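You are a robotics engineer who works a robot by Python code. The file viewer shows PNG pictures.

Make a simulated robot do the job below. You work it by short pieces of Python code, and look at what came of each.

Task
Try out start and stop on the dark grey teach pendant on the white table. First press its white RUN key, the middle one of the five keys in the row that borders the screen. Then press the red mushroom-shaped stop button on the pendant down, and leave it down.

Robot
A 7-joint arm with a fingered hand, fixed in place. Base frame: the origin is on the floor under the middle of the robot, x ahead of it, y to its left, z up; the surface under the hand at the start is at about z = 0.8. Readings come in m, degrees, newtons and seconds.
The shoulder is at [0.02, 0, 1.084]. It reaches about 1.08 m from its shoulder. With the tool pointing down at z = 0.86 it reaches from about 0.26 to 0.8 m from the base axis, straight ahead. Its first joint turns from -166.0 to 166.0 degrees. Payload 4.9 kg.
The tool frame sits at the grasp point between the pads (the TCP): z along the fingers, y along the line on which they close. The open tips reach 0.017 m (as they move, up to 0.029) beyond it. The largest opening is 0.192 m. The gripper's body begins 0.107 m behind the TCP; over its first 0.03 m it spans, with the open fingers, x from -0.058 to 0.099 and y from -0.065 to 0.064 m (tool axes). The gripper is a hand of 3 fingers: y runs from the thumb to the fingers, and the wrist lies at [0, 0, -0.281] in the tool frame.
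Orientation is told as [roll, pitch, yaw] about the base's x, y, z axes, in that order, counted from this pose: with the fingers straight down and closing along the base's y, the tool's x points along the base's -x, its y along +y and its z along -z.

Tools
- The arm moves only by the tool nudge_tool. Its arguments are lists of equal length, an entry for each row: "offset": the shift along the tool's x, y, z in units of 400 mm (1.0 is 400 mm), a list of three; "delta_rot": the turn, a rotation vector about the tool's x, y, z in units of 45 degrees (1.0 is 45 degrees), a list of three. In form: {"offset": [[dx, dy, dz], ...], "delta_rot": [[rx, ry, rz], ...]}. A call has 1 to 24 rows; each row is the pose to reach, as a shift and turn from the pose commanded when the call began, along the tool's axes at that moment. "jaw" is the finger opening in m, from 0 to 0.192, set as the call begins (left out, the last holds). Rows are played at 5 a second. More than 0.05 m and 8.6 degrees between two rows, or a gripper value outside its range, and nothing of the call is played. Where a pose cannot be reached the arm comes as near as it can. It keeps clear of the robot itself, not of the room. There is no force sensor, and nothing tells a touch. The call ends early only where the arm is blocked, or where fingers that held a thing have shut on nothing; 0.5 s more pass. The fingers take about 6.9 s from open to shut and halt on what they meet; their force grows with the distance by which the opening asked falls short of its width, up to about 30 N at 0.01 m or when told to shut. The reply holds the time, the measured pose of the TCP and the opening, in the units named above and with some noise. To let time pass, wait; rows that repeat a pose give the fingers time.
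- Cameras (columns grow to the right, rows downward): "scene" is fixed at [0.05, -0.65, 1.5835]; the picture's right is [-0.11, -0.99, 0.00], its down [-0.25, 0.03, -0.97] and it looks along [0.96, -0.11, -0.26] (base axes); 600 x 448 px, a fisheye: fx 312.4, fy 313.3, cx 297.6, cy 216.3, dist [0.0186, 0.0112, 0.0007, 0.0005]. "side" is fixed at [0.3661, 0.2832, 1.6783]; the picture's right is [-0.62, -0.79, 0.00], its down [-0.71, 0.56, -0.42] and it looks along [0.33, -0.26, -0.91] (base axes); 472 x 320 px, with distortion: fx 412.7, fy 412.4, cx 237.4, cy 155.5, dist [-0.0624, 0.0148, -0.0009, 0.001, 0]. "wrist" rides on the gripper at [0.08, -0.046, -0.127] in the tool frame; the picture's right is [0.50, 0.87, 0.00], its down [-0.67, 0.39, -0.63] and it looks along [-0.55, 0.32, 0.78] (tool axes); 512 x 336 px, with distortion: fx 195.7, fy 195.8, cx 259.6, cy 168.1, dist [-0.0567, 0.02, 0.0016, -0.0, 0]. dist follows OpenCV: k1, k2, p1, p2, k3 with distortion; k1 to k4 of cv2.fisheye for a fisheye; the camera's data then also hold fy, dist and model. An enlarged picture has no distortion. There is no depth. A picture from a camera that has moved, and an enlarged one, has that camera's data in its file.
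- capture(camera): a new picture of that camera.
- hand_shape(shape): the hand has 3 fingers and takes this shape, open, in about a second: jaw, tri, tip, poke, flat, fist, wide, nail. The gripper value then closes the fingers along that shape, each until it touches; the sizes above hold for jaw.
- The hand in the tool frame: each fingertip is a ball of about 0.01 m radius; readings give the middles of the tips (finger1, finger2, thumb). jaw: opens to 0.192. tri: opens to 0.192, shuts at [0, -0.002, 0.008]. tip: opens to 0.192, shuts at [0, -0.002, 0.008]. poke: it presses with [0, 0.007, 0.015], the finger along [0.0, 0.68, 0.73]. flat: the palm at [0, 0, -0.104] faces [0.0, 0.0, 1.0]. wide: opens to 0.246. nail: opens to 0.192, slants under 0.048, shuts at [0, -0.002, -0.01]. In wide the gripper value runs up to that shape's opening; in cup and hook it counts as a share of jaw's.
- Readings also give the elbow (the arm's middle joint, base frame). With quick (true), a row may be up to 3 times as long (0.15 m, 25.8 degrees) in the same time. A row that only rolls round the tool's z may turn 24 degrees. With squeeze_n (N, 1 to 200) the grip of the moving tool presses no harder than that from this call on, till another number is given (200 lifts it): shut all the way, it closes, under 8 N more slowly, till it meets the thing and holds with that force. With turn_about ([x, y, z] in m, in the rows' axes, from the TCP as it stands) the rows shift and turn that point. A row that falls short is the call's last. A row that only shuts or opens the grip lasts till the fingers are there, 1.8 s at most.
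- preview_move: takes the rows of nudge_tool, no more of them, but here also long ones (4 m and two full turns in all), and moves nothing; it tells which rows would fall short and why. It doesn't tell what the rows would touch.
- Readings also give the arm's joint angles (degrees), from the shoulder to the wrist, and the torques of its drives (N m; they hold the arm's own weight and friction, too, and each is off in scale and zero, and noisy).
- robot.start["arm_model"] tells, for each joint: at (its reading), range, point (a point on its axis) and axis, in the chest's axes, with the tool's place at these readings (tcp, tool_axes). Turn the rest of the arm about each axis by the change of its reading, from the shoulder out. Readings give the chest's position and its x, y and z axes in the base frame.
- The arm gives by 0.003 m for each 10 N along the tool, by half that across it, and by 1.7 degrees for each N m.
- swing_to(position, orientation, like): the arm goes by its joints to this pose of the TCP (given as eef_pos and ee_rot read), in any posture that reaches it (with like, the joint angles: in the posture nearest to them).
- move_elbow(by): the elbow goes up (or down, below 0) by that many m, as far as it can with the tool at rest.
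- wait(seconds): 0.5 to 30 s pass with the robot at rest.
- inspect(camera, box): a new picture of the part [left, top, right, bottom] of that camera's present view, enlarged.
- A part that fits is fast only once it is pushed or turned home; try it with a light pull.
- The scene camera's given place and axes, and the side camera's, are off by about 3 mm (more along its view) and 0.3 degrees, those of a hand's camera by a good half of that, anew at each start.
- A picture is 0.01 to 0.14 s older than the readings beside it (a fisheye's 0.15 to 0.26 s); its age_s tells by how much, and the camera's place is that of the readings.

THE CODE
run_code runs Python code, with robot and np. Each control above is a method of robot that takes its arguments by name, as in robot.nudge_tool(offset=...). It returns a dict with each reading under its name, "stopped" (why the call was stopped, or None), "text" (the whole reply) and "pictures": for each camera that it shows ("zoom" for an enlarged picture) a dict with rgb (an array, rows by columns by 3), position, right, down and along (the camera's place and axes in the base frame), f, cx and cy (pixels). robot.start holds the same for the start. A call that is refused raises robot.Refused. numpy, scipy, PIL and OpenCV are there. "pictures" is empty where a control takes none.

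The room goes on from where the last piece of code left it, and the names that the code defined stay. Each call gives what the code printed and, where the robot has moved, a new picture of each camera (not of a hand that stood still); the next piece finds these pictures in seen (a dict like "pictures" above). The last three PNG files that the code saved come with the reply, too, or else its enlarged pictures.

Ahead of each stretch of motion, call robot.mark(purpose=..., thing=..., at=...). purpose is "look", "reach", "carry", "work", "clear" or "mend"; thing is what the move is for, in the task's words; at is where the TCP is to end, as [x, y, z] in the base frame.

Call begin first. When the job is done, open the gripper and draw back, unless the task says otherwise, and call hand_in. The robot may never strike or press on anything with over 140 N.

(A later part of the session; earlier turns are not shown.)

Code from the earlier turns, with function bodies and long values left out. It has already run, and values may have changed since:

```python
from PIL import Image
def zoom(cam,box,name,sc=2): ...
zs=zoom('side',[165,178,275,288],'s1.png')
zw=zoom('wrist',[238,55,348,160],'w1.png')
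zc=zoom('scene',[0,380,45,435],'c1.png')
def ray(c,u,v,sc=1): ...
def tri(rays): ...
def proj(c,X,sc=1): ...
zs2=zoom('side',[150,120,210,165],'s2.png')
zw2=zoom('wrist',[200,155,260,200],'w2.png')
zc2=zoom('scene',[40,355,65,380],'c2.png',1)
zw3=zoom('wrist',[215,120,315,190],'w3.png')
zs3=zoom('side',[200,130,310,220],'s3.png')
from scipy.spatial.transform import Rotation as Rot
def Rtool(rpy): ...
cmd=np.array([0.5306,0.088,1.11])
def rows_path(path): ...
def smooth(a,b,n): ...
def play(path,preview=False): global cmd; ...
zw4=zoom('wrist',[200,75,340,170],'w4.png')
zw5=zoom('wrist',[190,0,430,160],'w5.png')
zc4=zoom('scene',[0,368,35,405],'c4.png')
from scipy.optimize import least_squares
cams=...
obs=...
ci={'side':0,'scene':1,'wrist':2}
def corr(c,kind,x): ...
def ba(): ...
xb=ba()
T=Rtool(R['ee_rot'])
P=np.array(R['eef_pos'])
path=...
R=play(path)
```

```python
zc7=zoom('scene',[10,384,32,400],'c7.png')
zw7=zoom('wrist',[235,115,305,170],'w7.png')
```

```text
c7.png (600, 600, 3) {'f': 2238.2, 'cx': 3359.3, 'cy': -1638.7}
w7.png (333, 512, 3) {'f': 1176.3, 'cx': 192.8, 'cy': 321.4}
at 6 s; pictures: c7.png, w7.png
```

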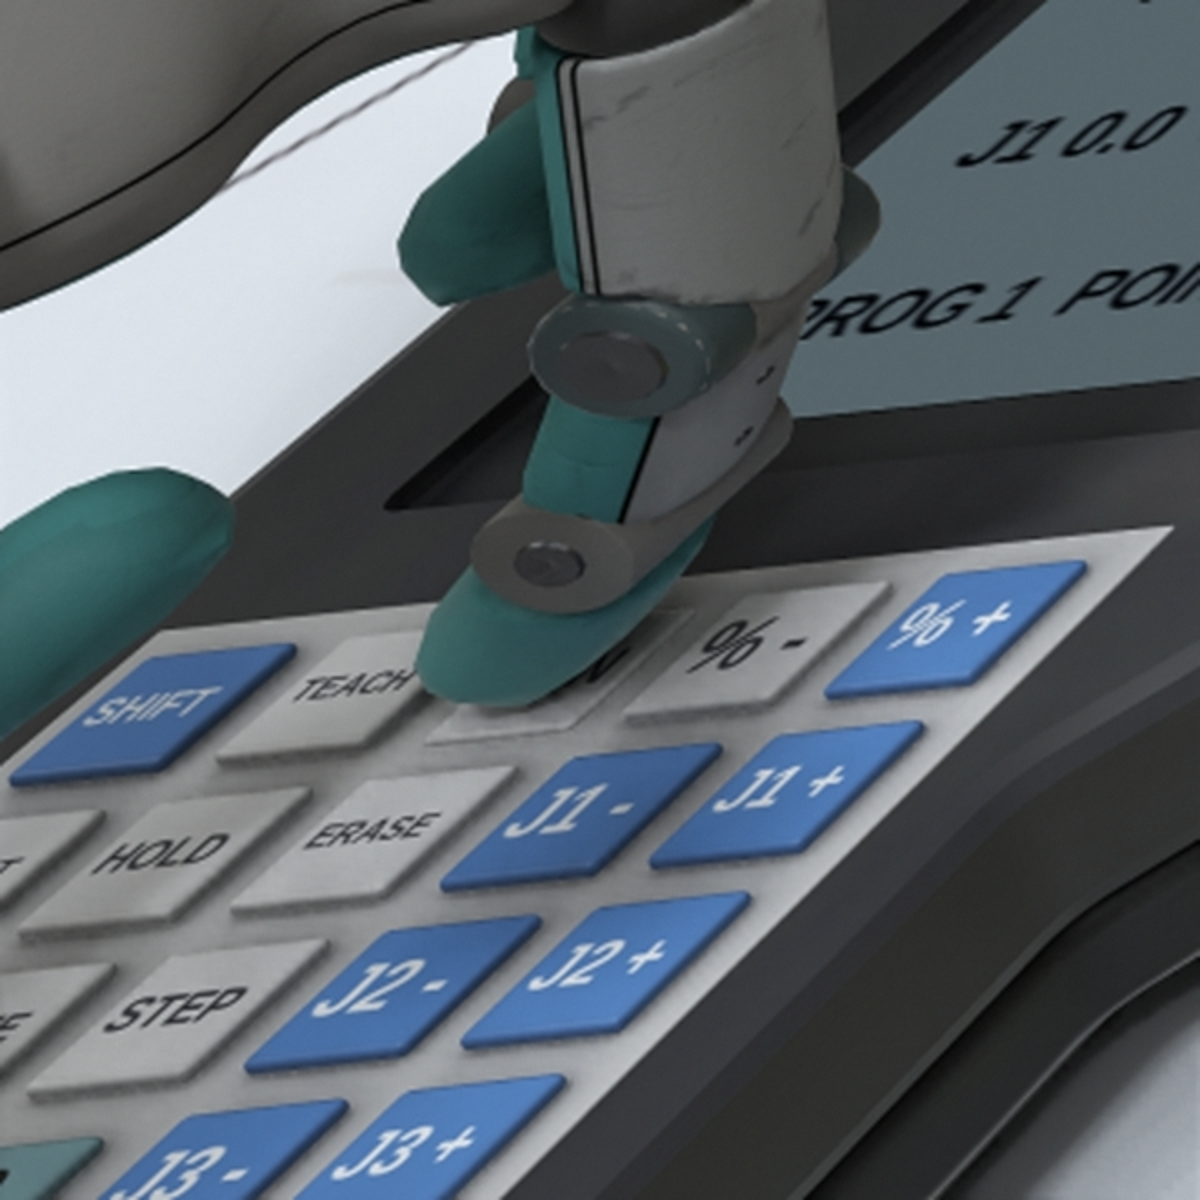

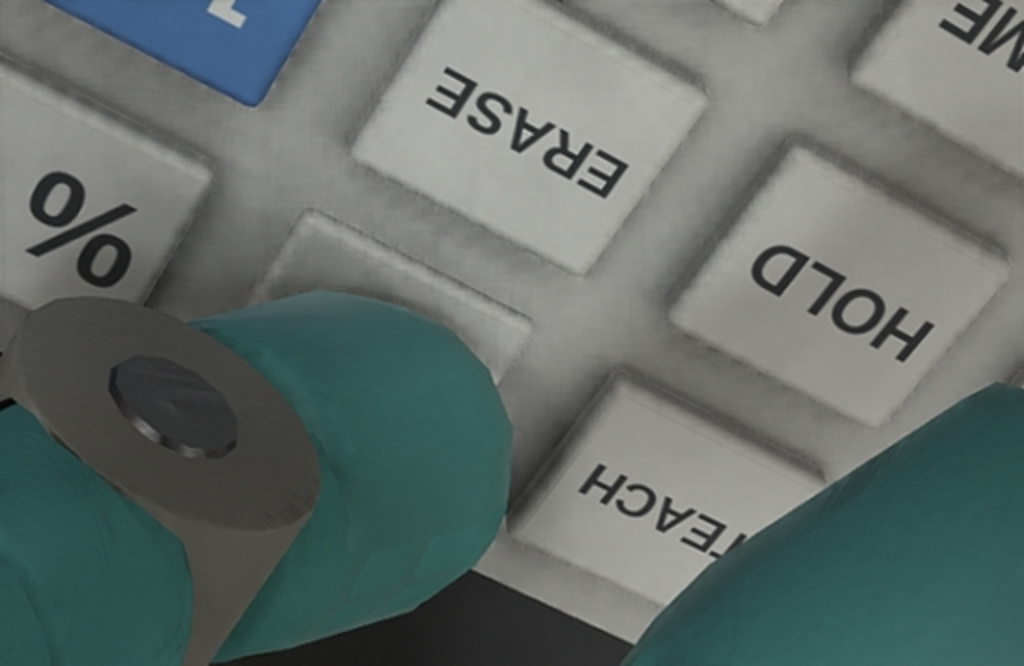

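```python
def bez(ps,n):
    ps=np.array(ps);s=np.arange(1,n+1)/n;s=3*s**2-2*s**3
    return [(1-t)**3*ps[0]+3*t*(1-t)**2*ps[1]+3*t*t*(1-t)*ps[2]+t**3*ps[3] for t in s]
tgt=np.array([0.7712,0.131,0.932])
path=bez([cmd,cmd+[0,0,0.075],tgt+[-0.03,0.01,0.03],tgt],10)
print(np.array(path))
play(path+[tgt-[0,0,0.02],tgt-[0,0,0.045]],True)
```

```text
[[0.6193 0.1819 0.8846]
 [0.6227 0.1808 0.8998]
 [0.6339 0.177  0.9181]
 [0.6551 0.1699 0.9342]
 [0.6839 0.1603 0.9446]
 [0.7146 0.1499 0.9481]
 [0.741  0.1411 0.9458]
 [0.7591 0.135  0.9401]
 [0.7685 0.1319 0.9344]
 [0.7712 0.131  0.932 ]]
every row is in reach
fingertips at the last pose, as now bent (base frame): [[0.747, 0.145, 0.926], [0.797, 0.146, 0.926], [0.772, 0.132, 0.88]]
at 6 s; pictures: scene, wrist, side
```

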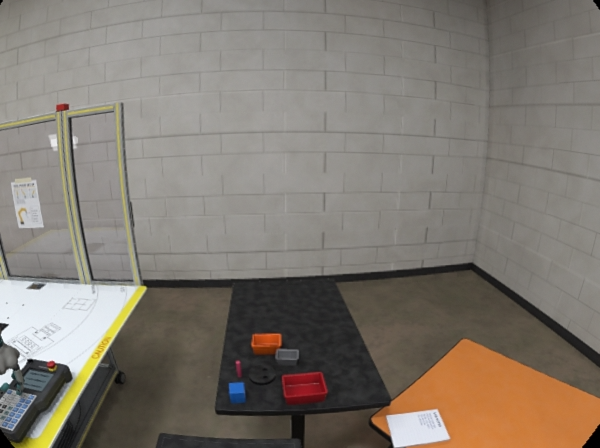

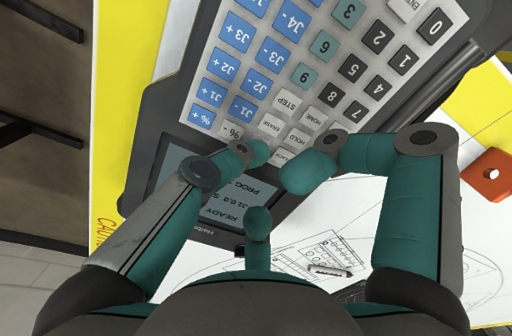

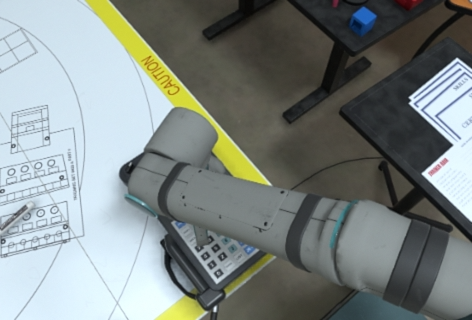

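```python
robot.mark(purpose='reach',thing='red mushroom-shaped stop button',at=tgt.tolist())
R=play(path)
zw8=zoom('wrist',[215,100,315,175],'w8.png')
zw9=zoom('wrist',[200,0,420,150],'w9.png')
zc8=zoom('scene',[40,352,65,377],'c8.png')
```

```text
cmd [0.7712 0.131  0.932 ] stopped None
time: 8.3
eef_pos: [0.7707, 0.1307, 0.9316]
ee_rot: [0.0, 0.2, 0.0]
grip_width: 0.0
shape: poke
fingertips: [[0.0247, 0.0141, -0.0401], [-0.0254, 0.0155, -0.0396], [-0.0006, -0.0009, 0.0075]]
joint angles: [-15.1, 61.4, 0.1, 35.2, 0.0, 83.4, -74.9]
joint torques: [-0.06, -34.71, -21.03, -13.41, -1.08, 0.03, 0.45]
elbow: [0.3448, 0.084, 1.2215]
joints allow a turn about the tool's z of: [240.0, -90.0]
chest position: [0.0006, 0.0001, 1.0832]
chest axes: [[1.0, -0.0004, -0.0001], [0.0004, 1.0, -0.0001], [0.0001, 0.0001, 1.0]]
w8.png (333, 512, 3) {'f': 858.6, 'cx': 231.8, 'cy': 302.5}
w9.png (333, 512, 3) {'f': 412.6, 'cx': 144.5, 'cy': 371.1}
c8.png (600, 600, 3) {'f': 2238.2, 'cx': 2707.8, 'cy': -1153.7}
at 8 s; pictures: scene, wrist, side, w8.png, w9.png, c8.png
```

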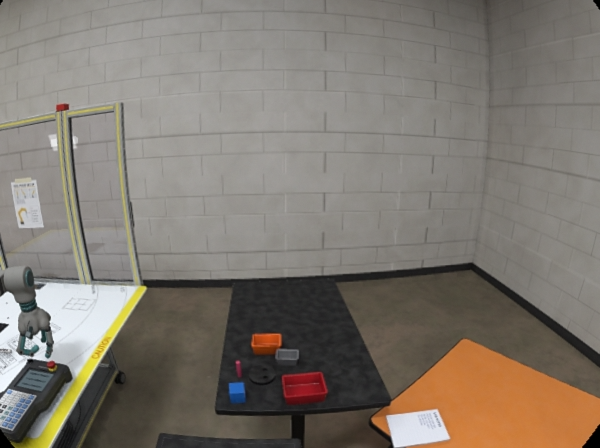

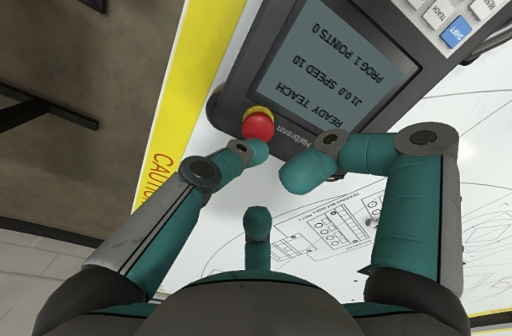

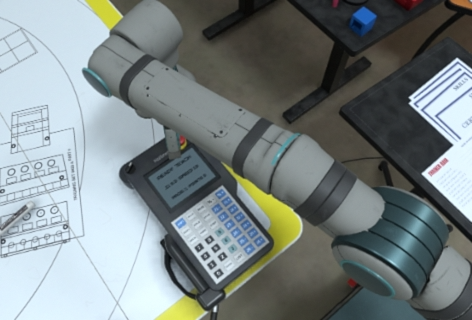

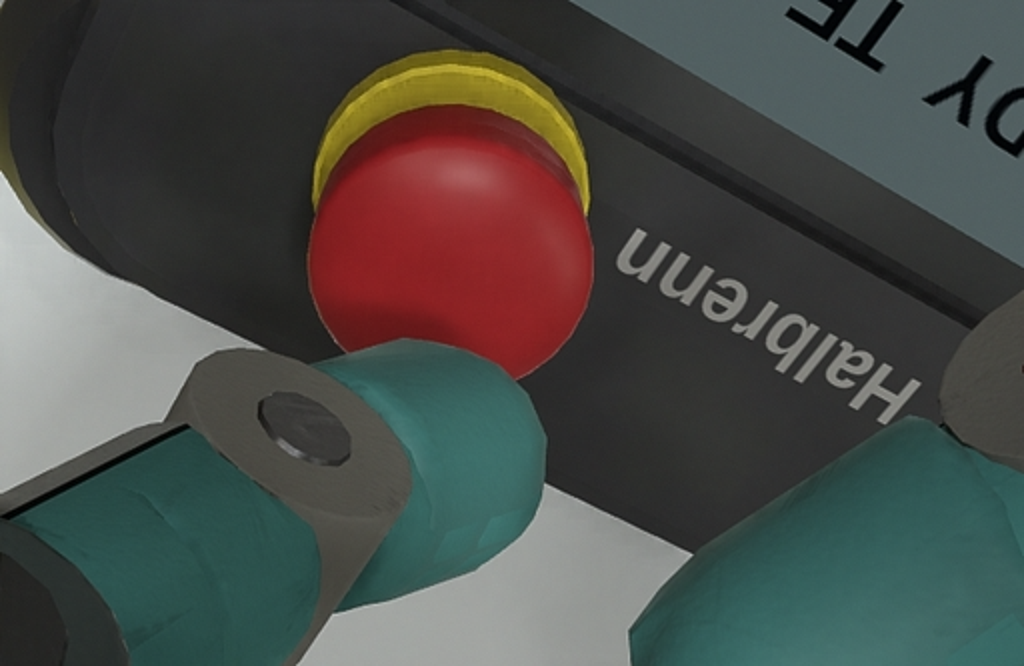

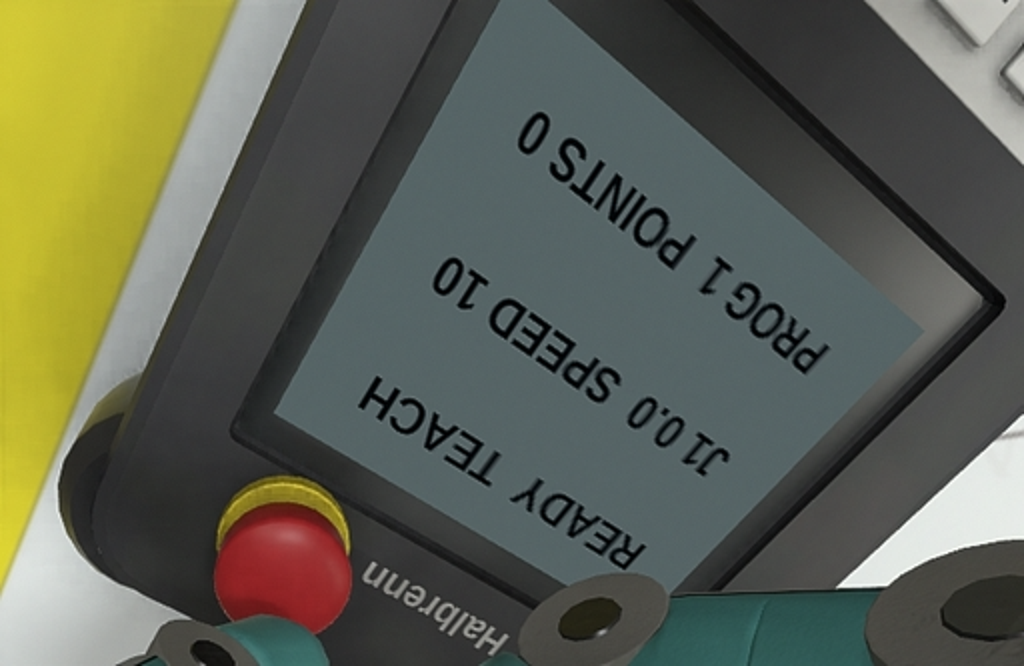

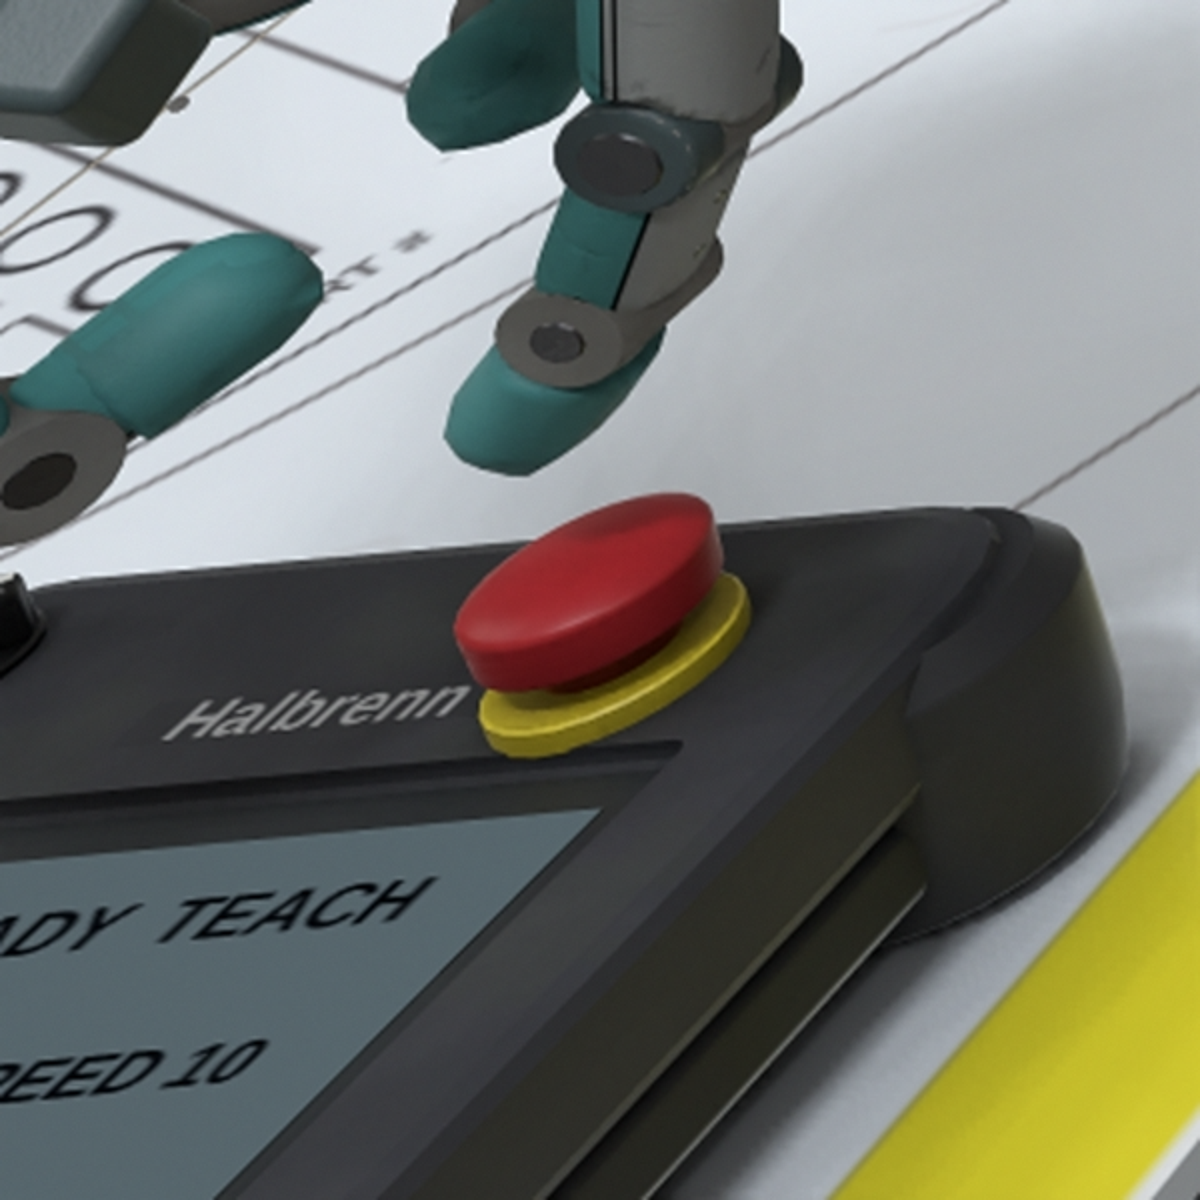

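```python
cams.update(w8=(zw8,'wrist',2),w9=(zw9,'wrist',2),c8=(zc8,'scene',2))
obs['scr'].update(w9=(273,412),c8=(600,808))
obs['stop'].update(w8=(451,268),c8=(585,567))
obs['pivot2']=dict(w8=(305,428),c8=(555,343))
xb=ba()
c=corr(zc7,'scene',xb)
X=np.array([0.613,0.192,0.865]);print(proj(c,X,2),proj(c,X-[0,0,.001],2)-proj(c,X,2))
c=corr(zc8,'scene',xb)
X=np.array([0.772,0.131,0.887]);print(proj(c,X,2),proj(c,X-[0,0,.001],2)-proj(c,X,2))
im=Image.open('c7.png').crop((200,570,800,800)).resize((1500,575),Image.BICUBIC);im.save('k.png')
a=robot.start['pictures']['scene']['rgb'];b=seen['scene']['rgb']
Image.fromarray(np.hstack([a[80:448,:200],b[80:448,:200]]).astype('uint8')).resize((1200,1104),Image.BICUBIC).save('cmp.png')
zs9=zoom('side',[140,140,275,270],'s9.png')
```

```text
cost 14.63279659185299 140 cam [-0.2724 -0.3431 -0.2721  0.5734 -0.5309 -0.2505  0.3924  0.0178 -0.3309
  0.1431 -0.9545 -0.7133  0.1972 -0.0918  0.2452  0.2248  1.6344  0.4743]
RUN [0.6201 0.1821 0.8661] [0.0013 0.0011 0.0017]
%+ [0.62   0.1311 0.8667] [0.0013 0.0011 0.0017]
SHIFT [0.62   0.2333 0.8662] [0.0013 0.0012 0.0018]
0 [0.4928 0.233  0.8652] [0.0013 0.0012 0.0017]
8 [0.5564 0.2075 0.8658] [0.0013 0.0012 0.0017]
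J3+ [0.5564 0.1308 0.8659] [0.0013 0.0011 0.0017]
J1- [0.5987 0.1565 0.8662] [0.0013 0.0011 0.0017]
J6+ [0.4926 0.1306 0.8664] [0.0013 0.0012 0.0019]
cTR [0.6335 0.1163 0.8644] [0.0013 0.0011 0.0017]
cBL [0.4798 0.2478 0.8635] [0.0013 0.0012 0.0017]
scr [0.7471 0.1145 0.8612] [0.0013 0.0011 0.0018]
stop [0.7712 0.1309 0.8884] [0.0015 0.0012 0.0021]
pivot [0.6106 0.1539 0.9399] [0.0013 0.0011 0.0016]
pivot2 [0.7621 0.1133 0.945 ] [0.0014 0.0011 0.0018]
[423.5899 735.7291] [2.4956 5.169 ]
[587.5843 572.0442] [1.541  4.5326]
s9.png (319, 472, 3) {'f': 1002.8, 'cx': 309.6, 'cy': 37.8}
at 8 s; pictures: k.png, cmp.png, s9.png
```

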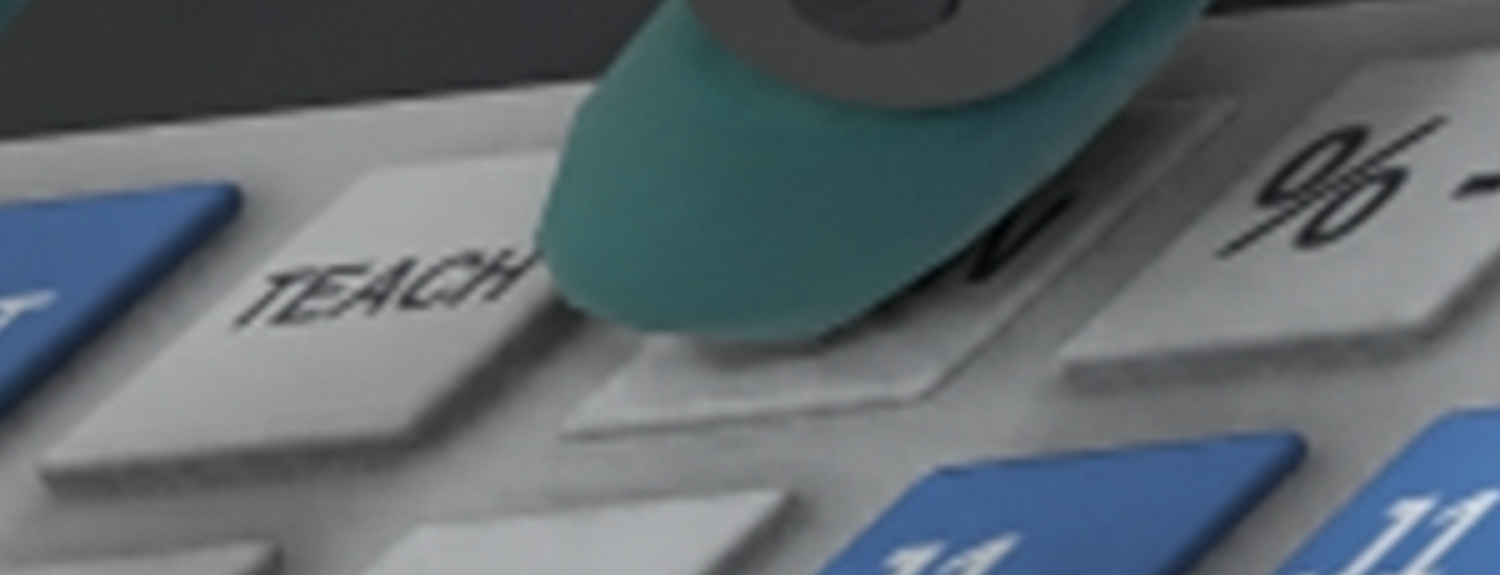

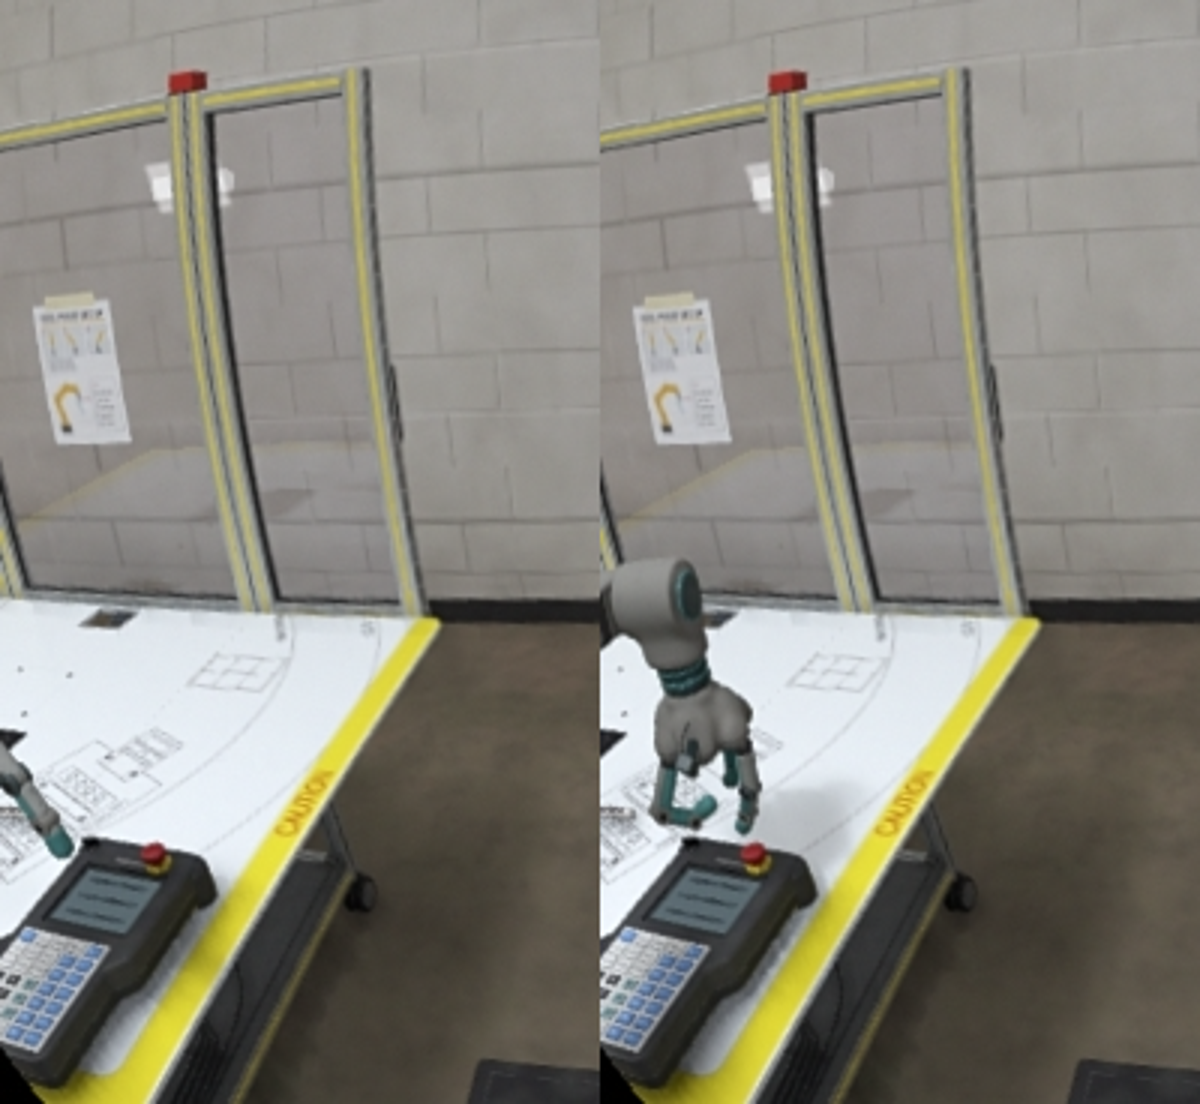

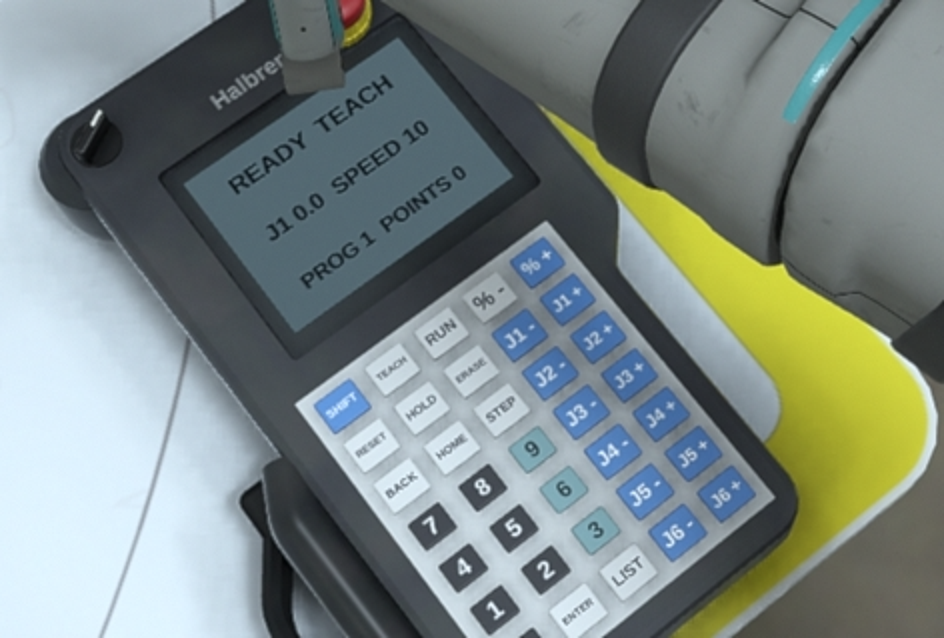

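```python
path=[[0.7712,0.1308,z] for z in (0.927,0.918,0.910,0.904,0.900,0.8965,0.894)]
robot.mark(purpose='work',thing='red mushroom-shaped stop button',at=path[-1])
R=play(path)
zw10=zoom('wrist',[215,100,315,175],'w10.png')
zc10=zoom('scene',[40,352,65,377],'c10.png')
```

```text
cmd [0.7712 0.1308 0.894 ] stopped None
time: 10.1
eef_pos: [0.771, 0.1298, 0.8998]
ee_rot: [0.1, -0.2, 0.0]
grip_width: 0.0
shape: poke
fingertips: [[0.0247, 0.0141, -0.0401], [-0.0254, 0.0155, -0.0396], [-0.0003, 0.0016, 0.0062]]
joint angles: [-15.0, 60.9, 2.2, 37.5, -0.1, 79.2, -75.0]
joint torques: [-0.98, -28.14, -15.95, -9.77, 0.04, -0.34, 0.41]
elbow: [0.3471, 0.0886, 1.2177]
joints allow a turn about the tool's z of: [240.0, -90.0]
chest position: [0.0004, 0.0, 1.0832]
chest axes: [[1.0, -0.0004, 0.0001], [0.0004, 1.0, 0.0], [-0.0001, 0.0, 1.0]]
w10.png (333, 512, 3) {'f': 858.6, 'cx': 231.8, 'cy': 302.5}
c10.png (600, 600, 3) {'f': 2238.2, 'cx': 2707.8, 'cy': -1153.7}
at 10 s; pictures: scene, wrist, side, w10.png, c10.png
```

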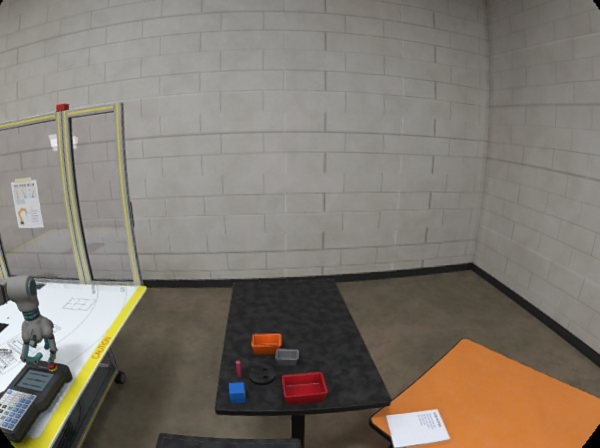

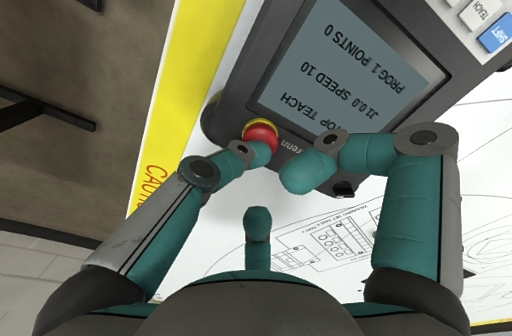

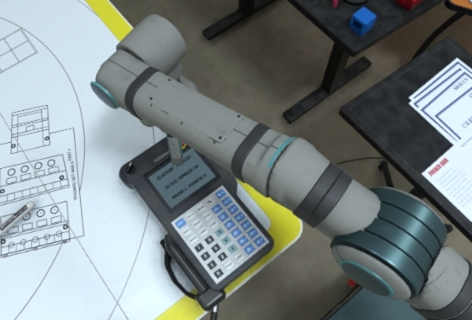

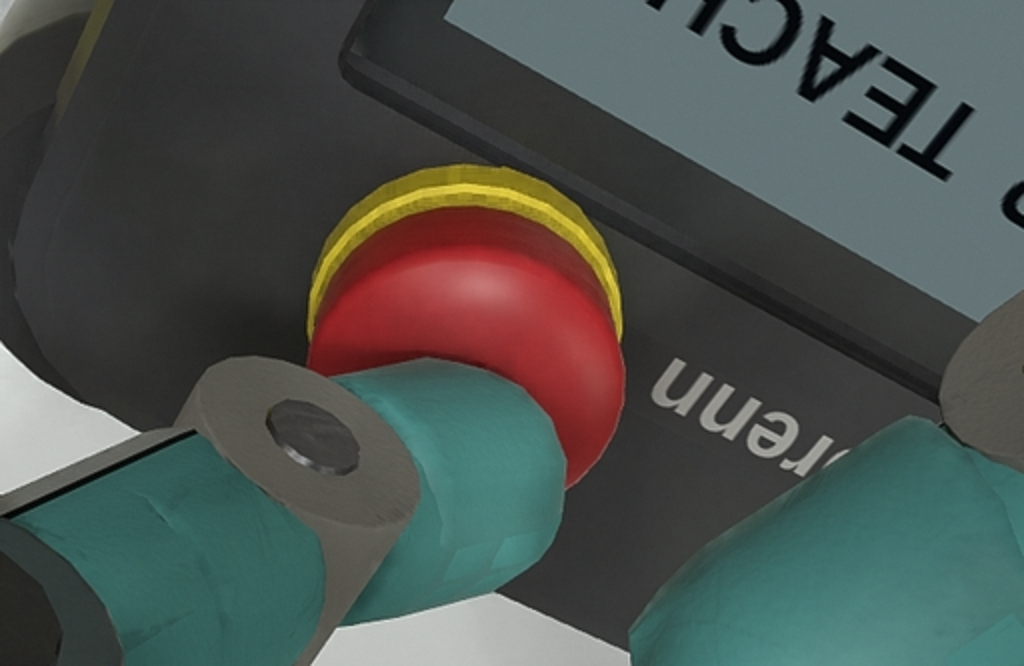

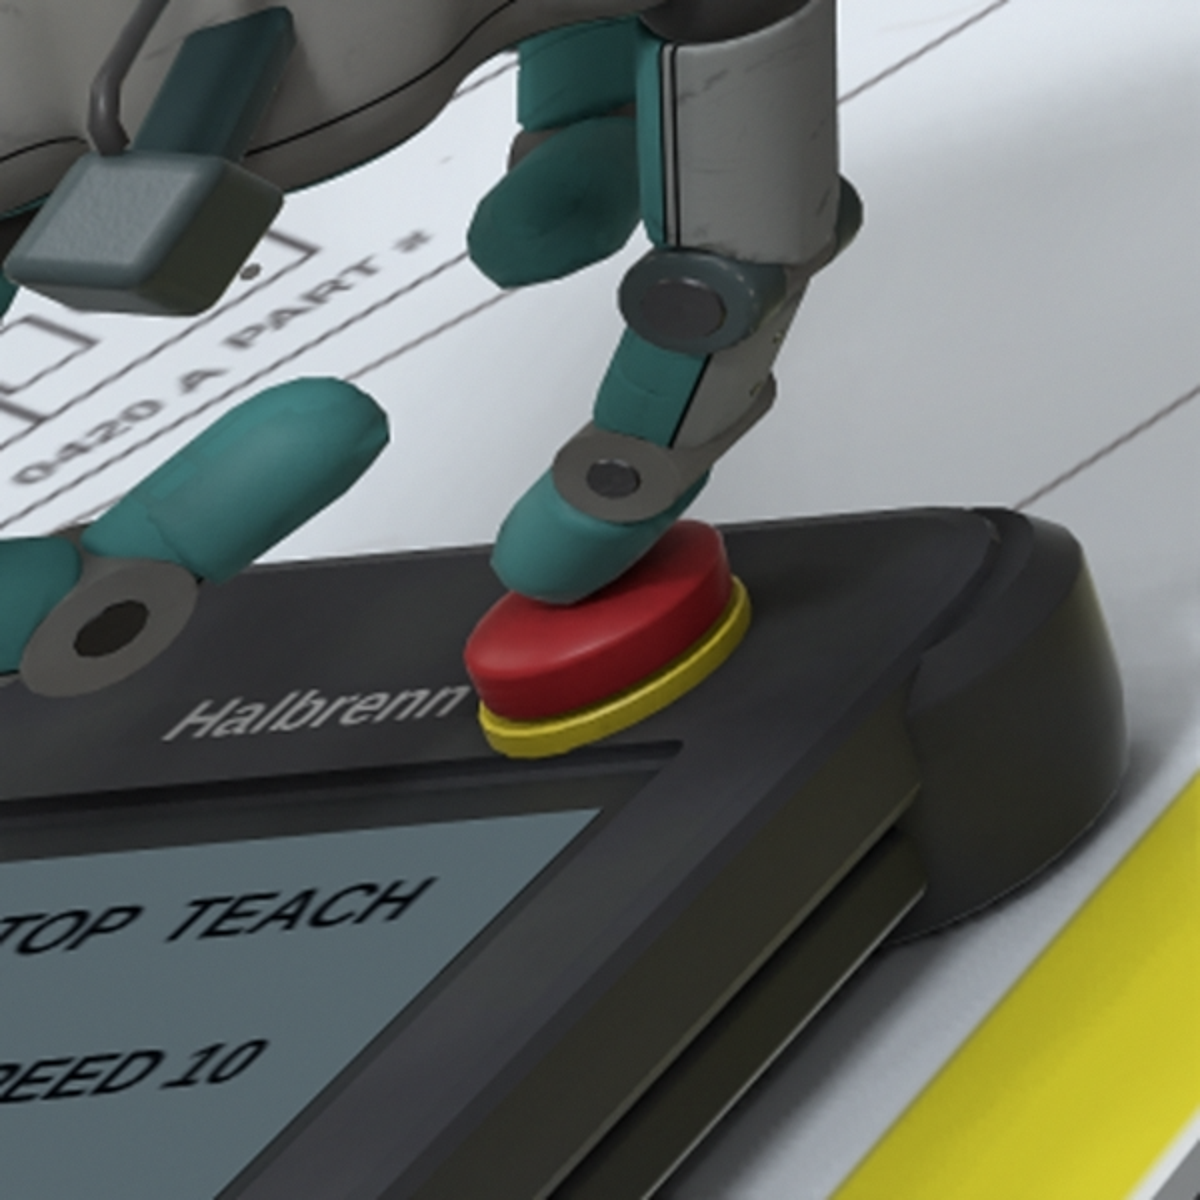

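```python
zc11=zoom('scene',[10,384,32,400],'c11.png')
A=np.array(Image.open('c7.png').convert('L')).astype('float32');B=np.array(Image.open('c11.png').convert('L')).astype('float32')
box=(400,580,760,780)
im=np.vstack([np.array(Image.open(n).crop(box).resize((1080,600),Image.BICUBIC)) for n in('c7.png','c11.png')])
Image.fromarray(im).save('k2.png')
```

```text
c11.png (600, 600, 3) {'f': 2238.2, 'cx': 3359.3, 'cy': -1638.7}
at 10 s; pictures: c11.png, k2.png
```

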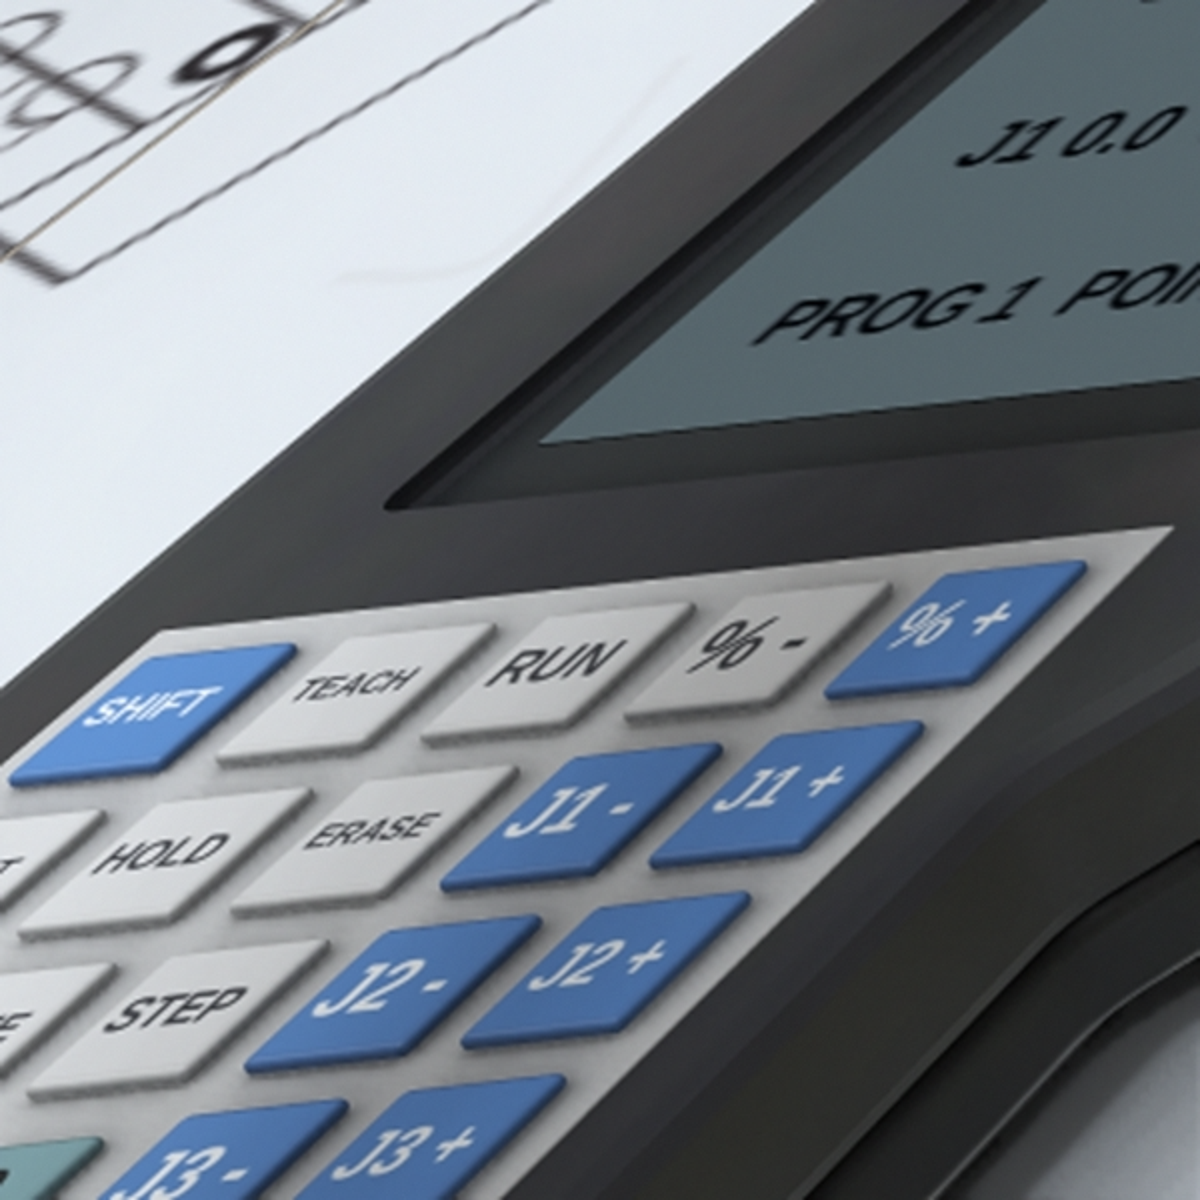

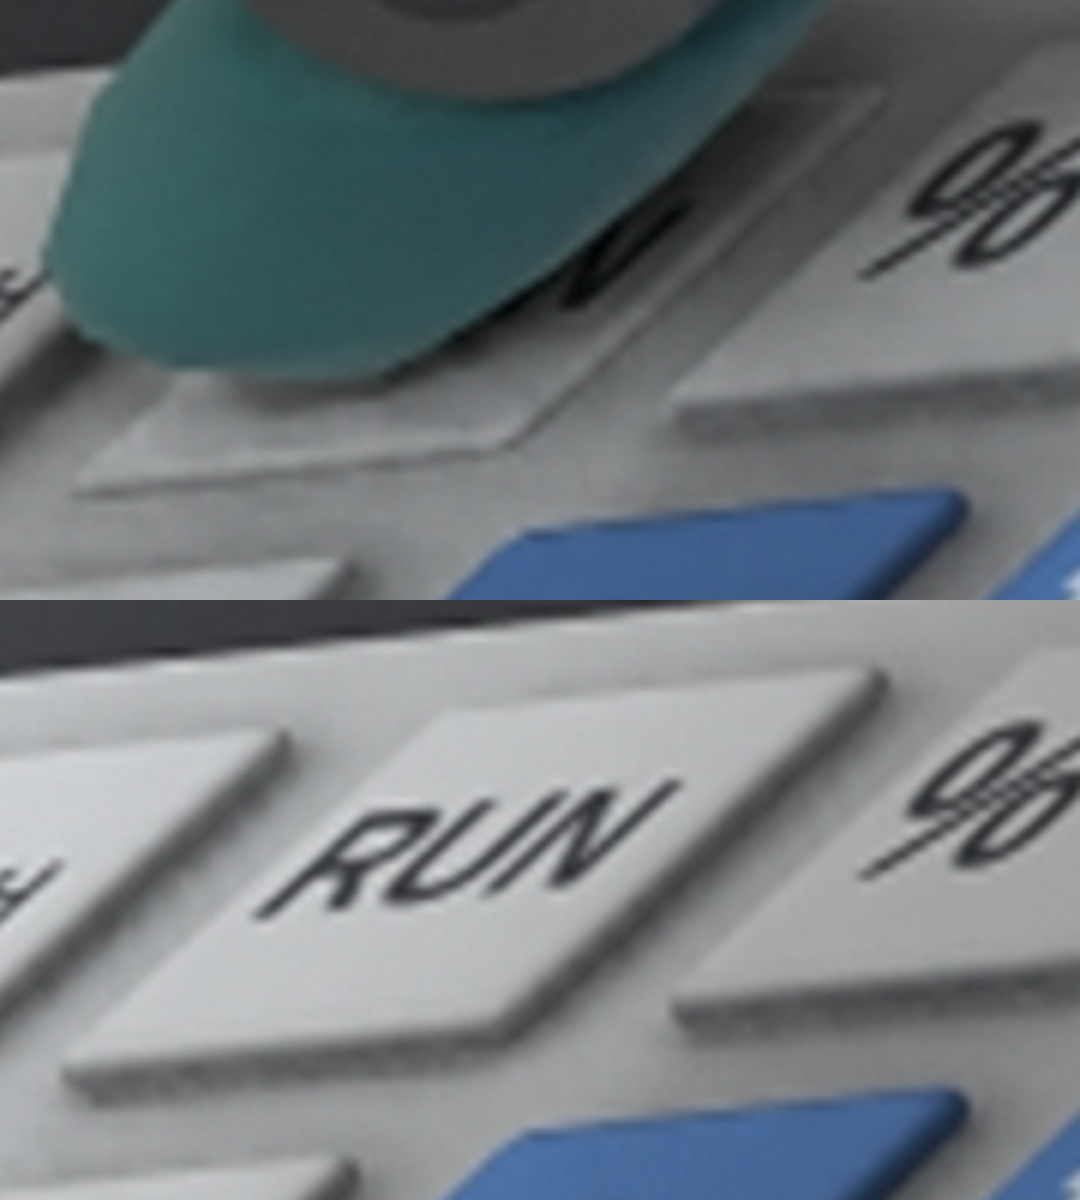

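```python
tgt=np.array([0.70,0.09,1.05])
path=bez([cmd,cmd+[0,0,0.08],tgt+[0.03,0.02,-0.03],tgt],9)
robot.mark(purpose='clear',thing='red mushroom-shaped stop button',at=tgt.tolist())
R=play(path)
zc12=zoom('scene',[40,352,65,377],'c12.png',1)
zc13=zoom('scene',[5,355,75,425],'c13.png',2)
```

```text
cmd [0.7  0.09 1.05] stopped None
time: 12.3
eef_pos: [0.7014, 0.0894, 1.0497]
ee_rot: [-0.1, 0.0, -0.1]
grip_width: 0.0
shape: poke
fingertips: [[0.0247, 0.0141, -0.0401], [-0.0254, 0.0155, -0.0396], [-0.0003, 0.0, 0.0073]]
joint angles: [-13.3, 37.6, 4.1, 54.3, 0.0, 83.9, -76.7]
joint torques: [0.18, -28.9, -19.42, -13.48, -1.09, 0.08, 0.42]
elbow: [0.2733, 0.0596, 1.3389]
joints allow a turn about the tool's z of: [250.0, -90.0]
chest position: [0.0006, 0.0, 1.0832]
chest axes: [[1.0, -0.0004, -0.0001], [0.0004, 1.0, 0.0], [0.0001, 0.0, 1.0]]
c12.png (600, 600, 3) {'f': 2238.2, 'cx': 2707.8, 'cy': -1153.7}
c13.png (600, 600, 3) {'f': 860.9, 'cx': 1389.8, 'cy': -439.8}
at 12 s; pictures: scene, wrist, side, c12.png, c13.png
```

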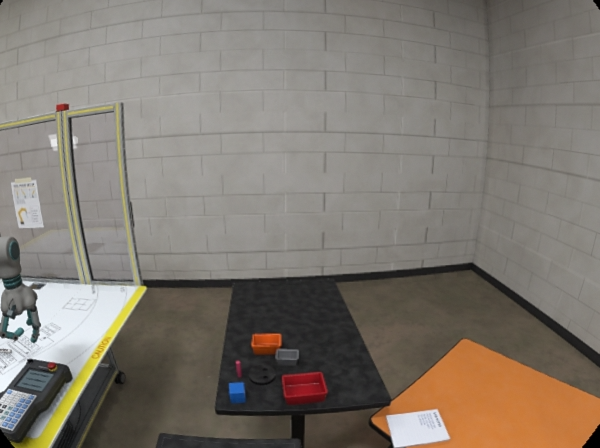

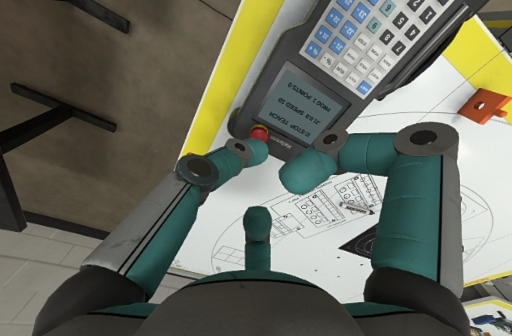

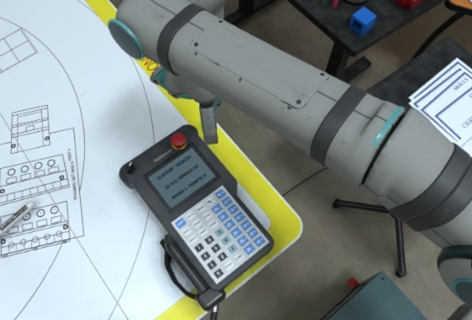

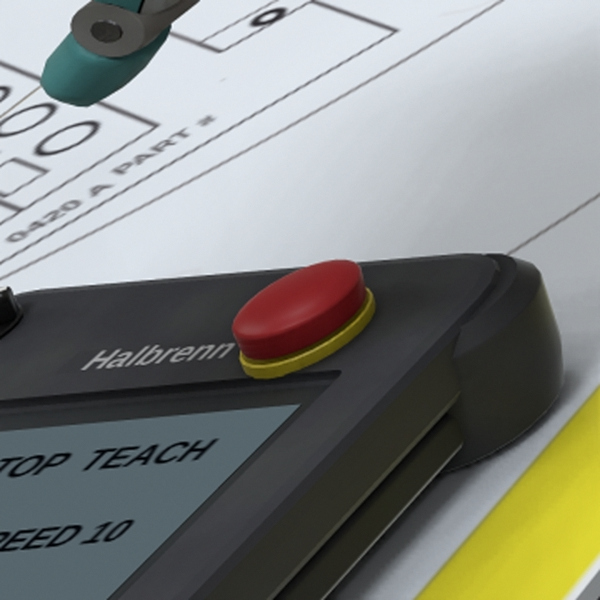

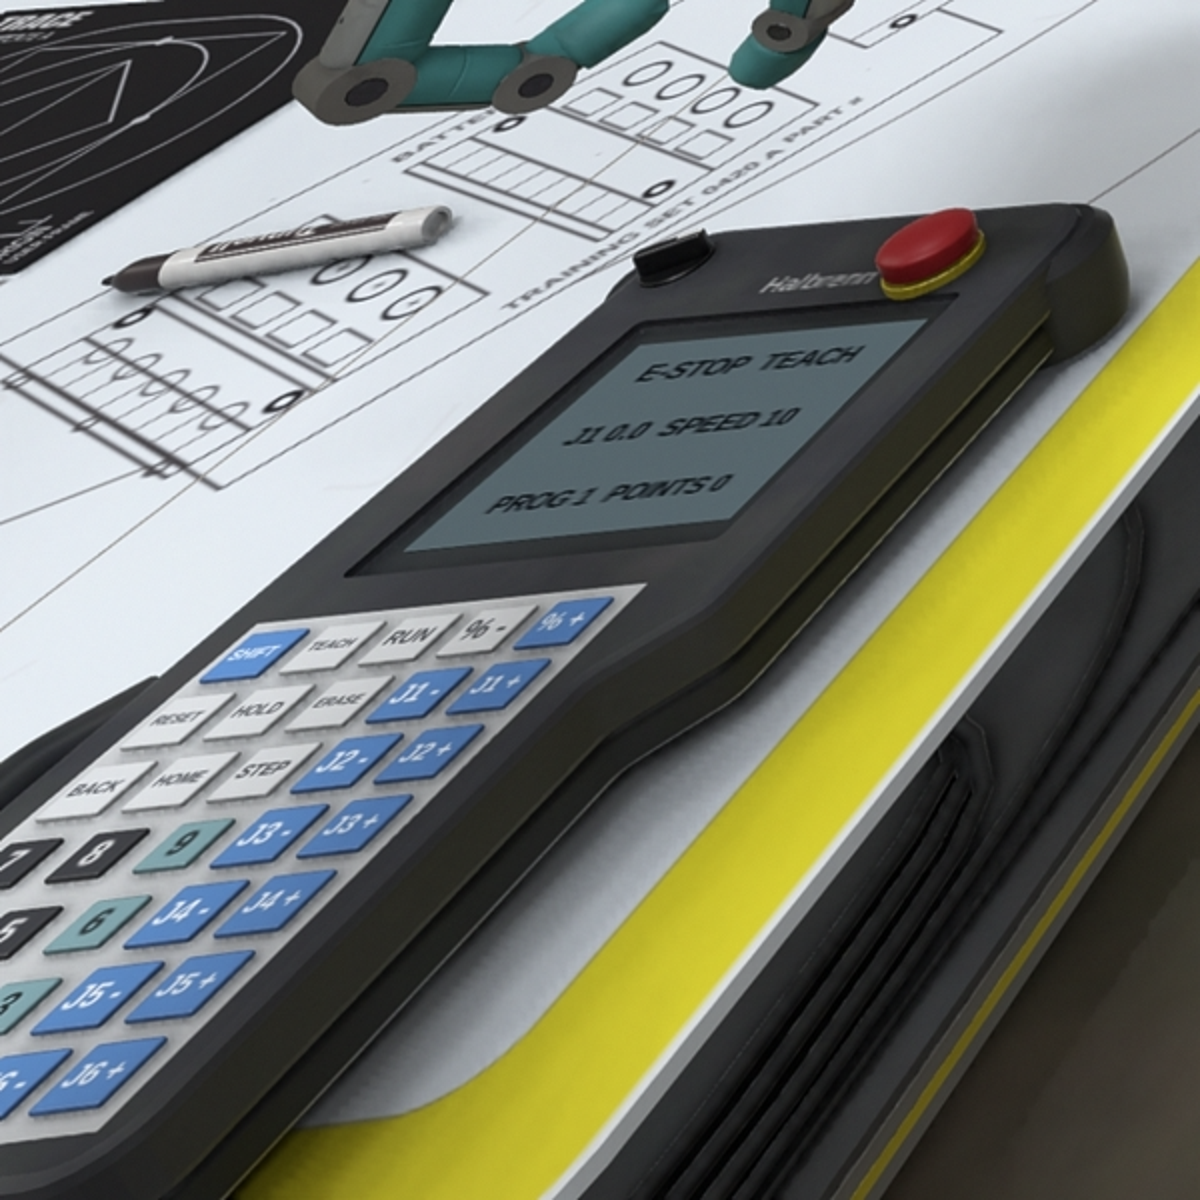

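```python
R=robot.hand_shape(shape='jaw');print(R['text'])
z=zoom('side',[120,120,280,290],'s14.png')
```

```text
time: 13.2
eef_pos: [0.7015, 0.0895, 1.0494]
ee_rot: [-0.1, 0.1, -0.1]
grip_width: 0.1857
shape: jaw
fingertips: [[0.0907, 0.0519, 0.0078], [-0.0902, 0.0519, 0.0087], [-0.0001, -0.101, 0.0093]]
joint angles: [-13.3, 37.7, 4.1, 54.2, 0.0, 84.0, -76.7]
joint torques: [0.35, -29.71, -19.45, -13.51, -1.02, 0.02, 0.4]
elbow: [0.2747, 0.0602, 1.3355]
chest position: [0.0006, 0.0001, 1.0832]
chest axes: [[1.0, -0.0004, -0.0001], [0.0004, 1.0, -0.0001], [0.0001, 0.0001, 1.0]]
s14.png (319, 472, 3) {'f': 764.8, 'cx': 306.5, 'cy': 66.1}
at 13 s; pictures: scene, wrist, side, s14.png
```

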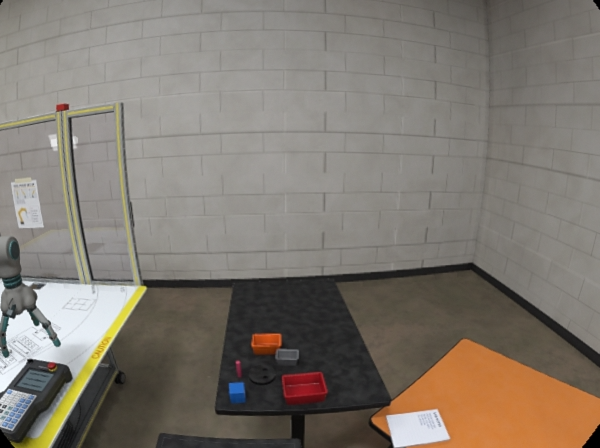

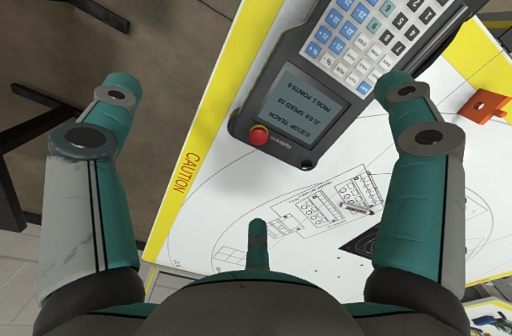

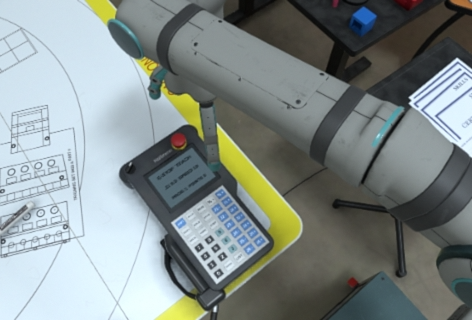

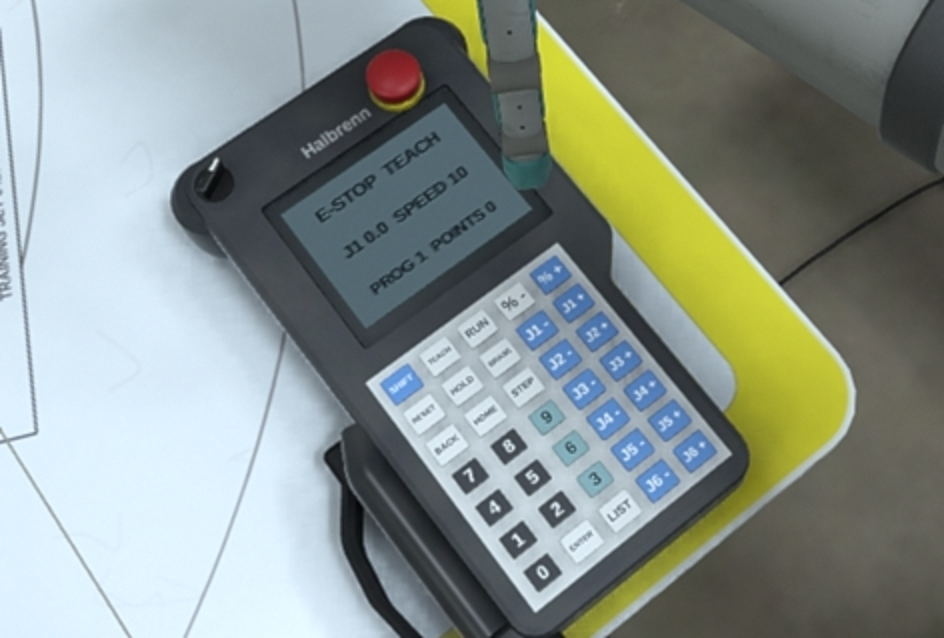

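Request:
hand_in()

```text
Handed in.
```

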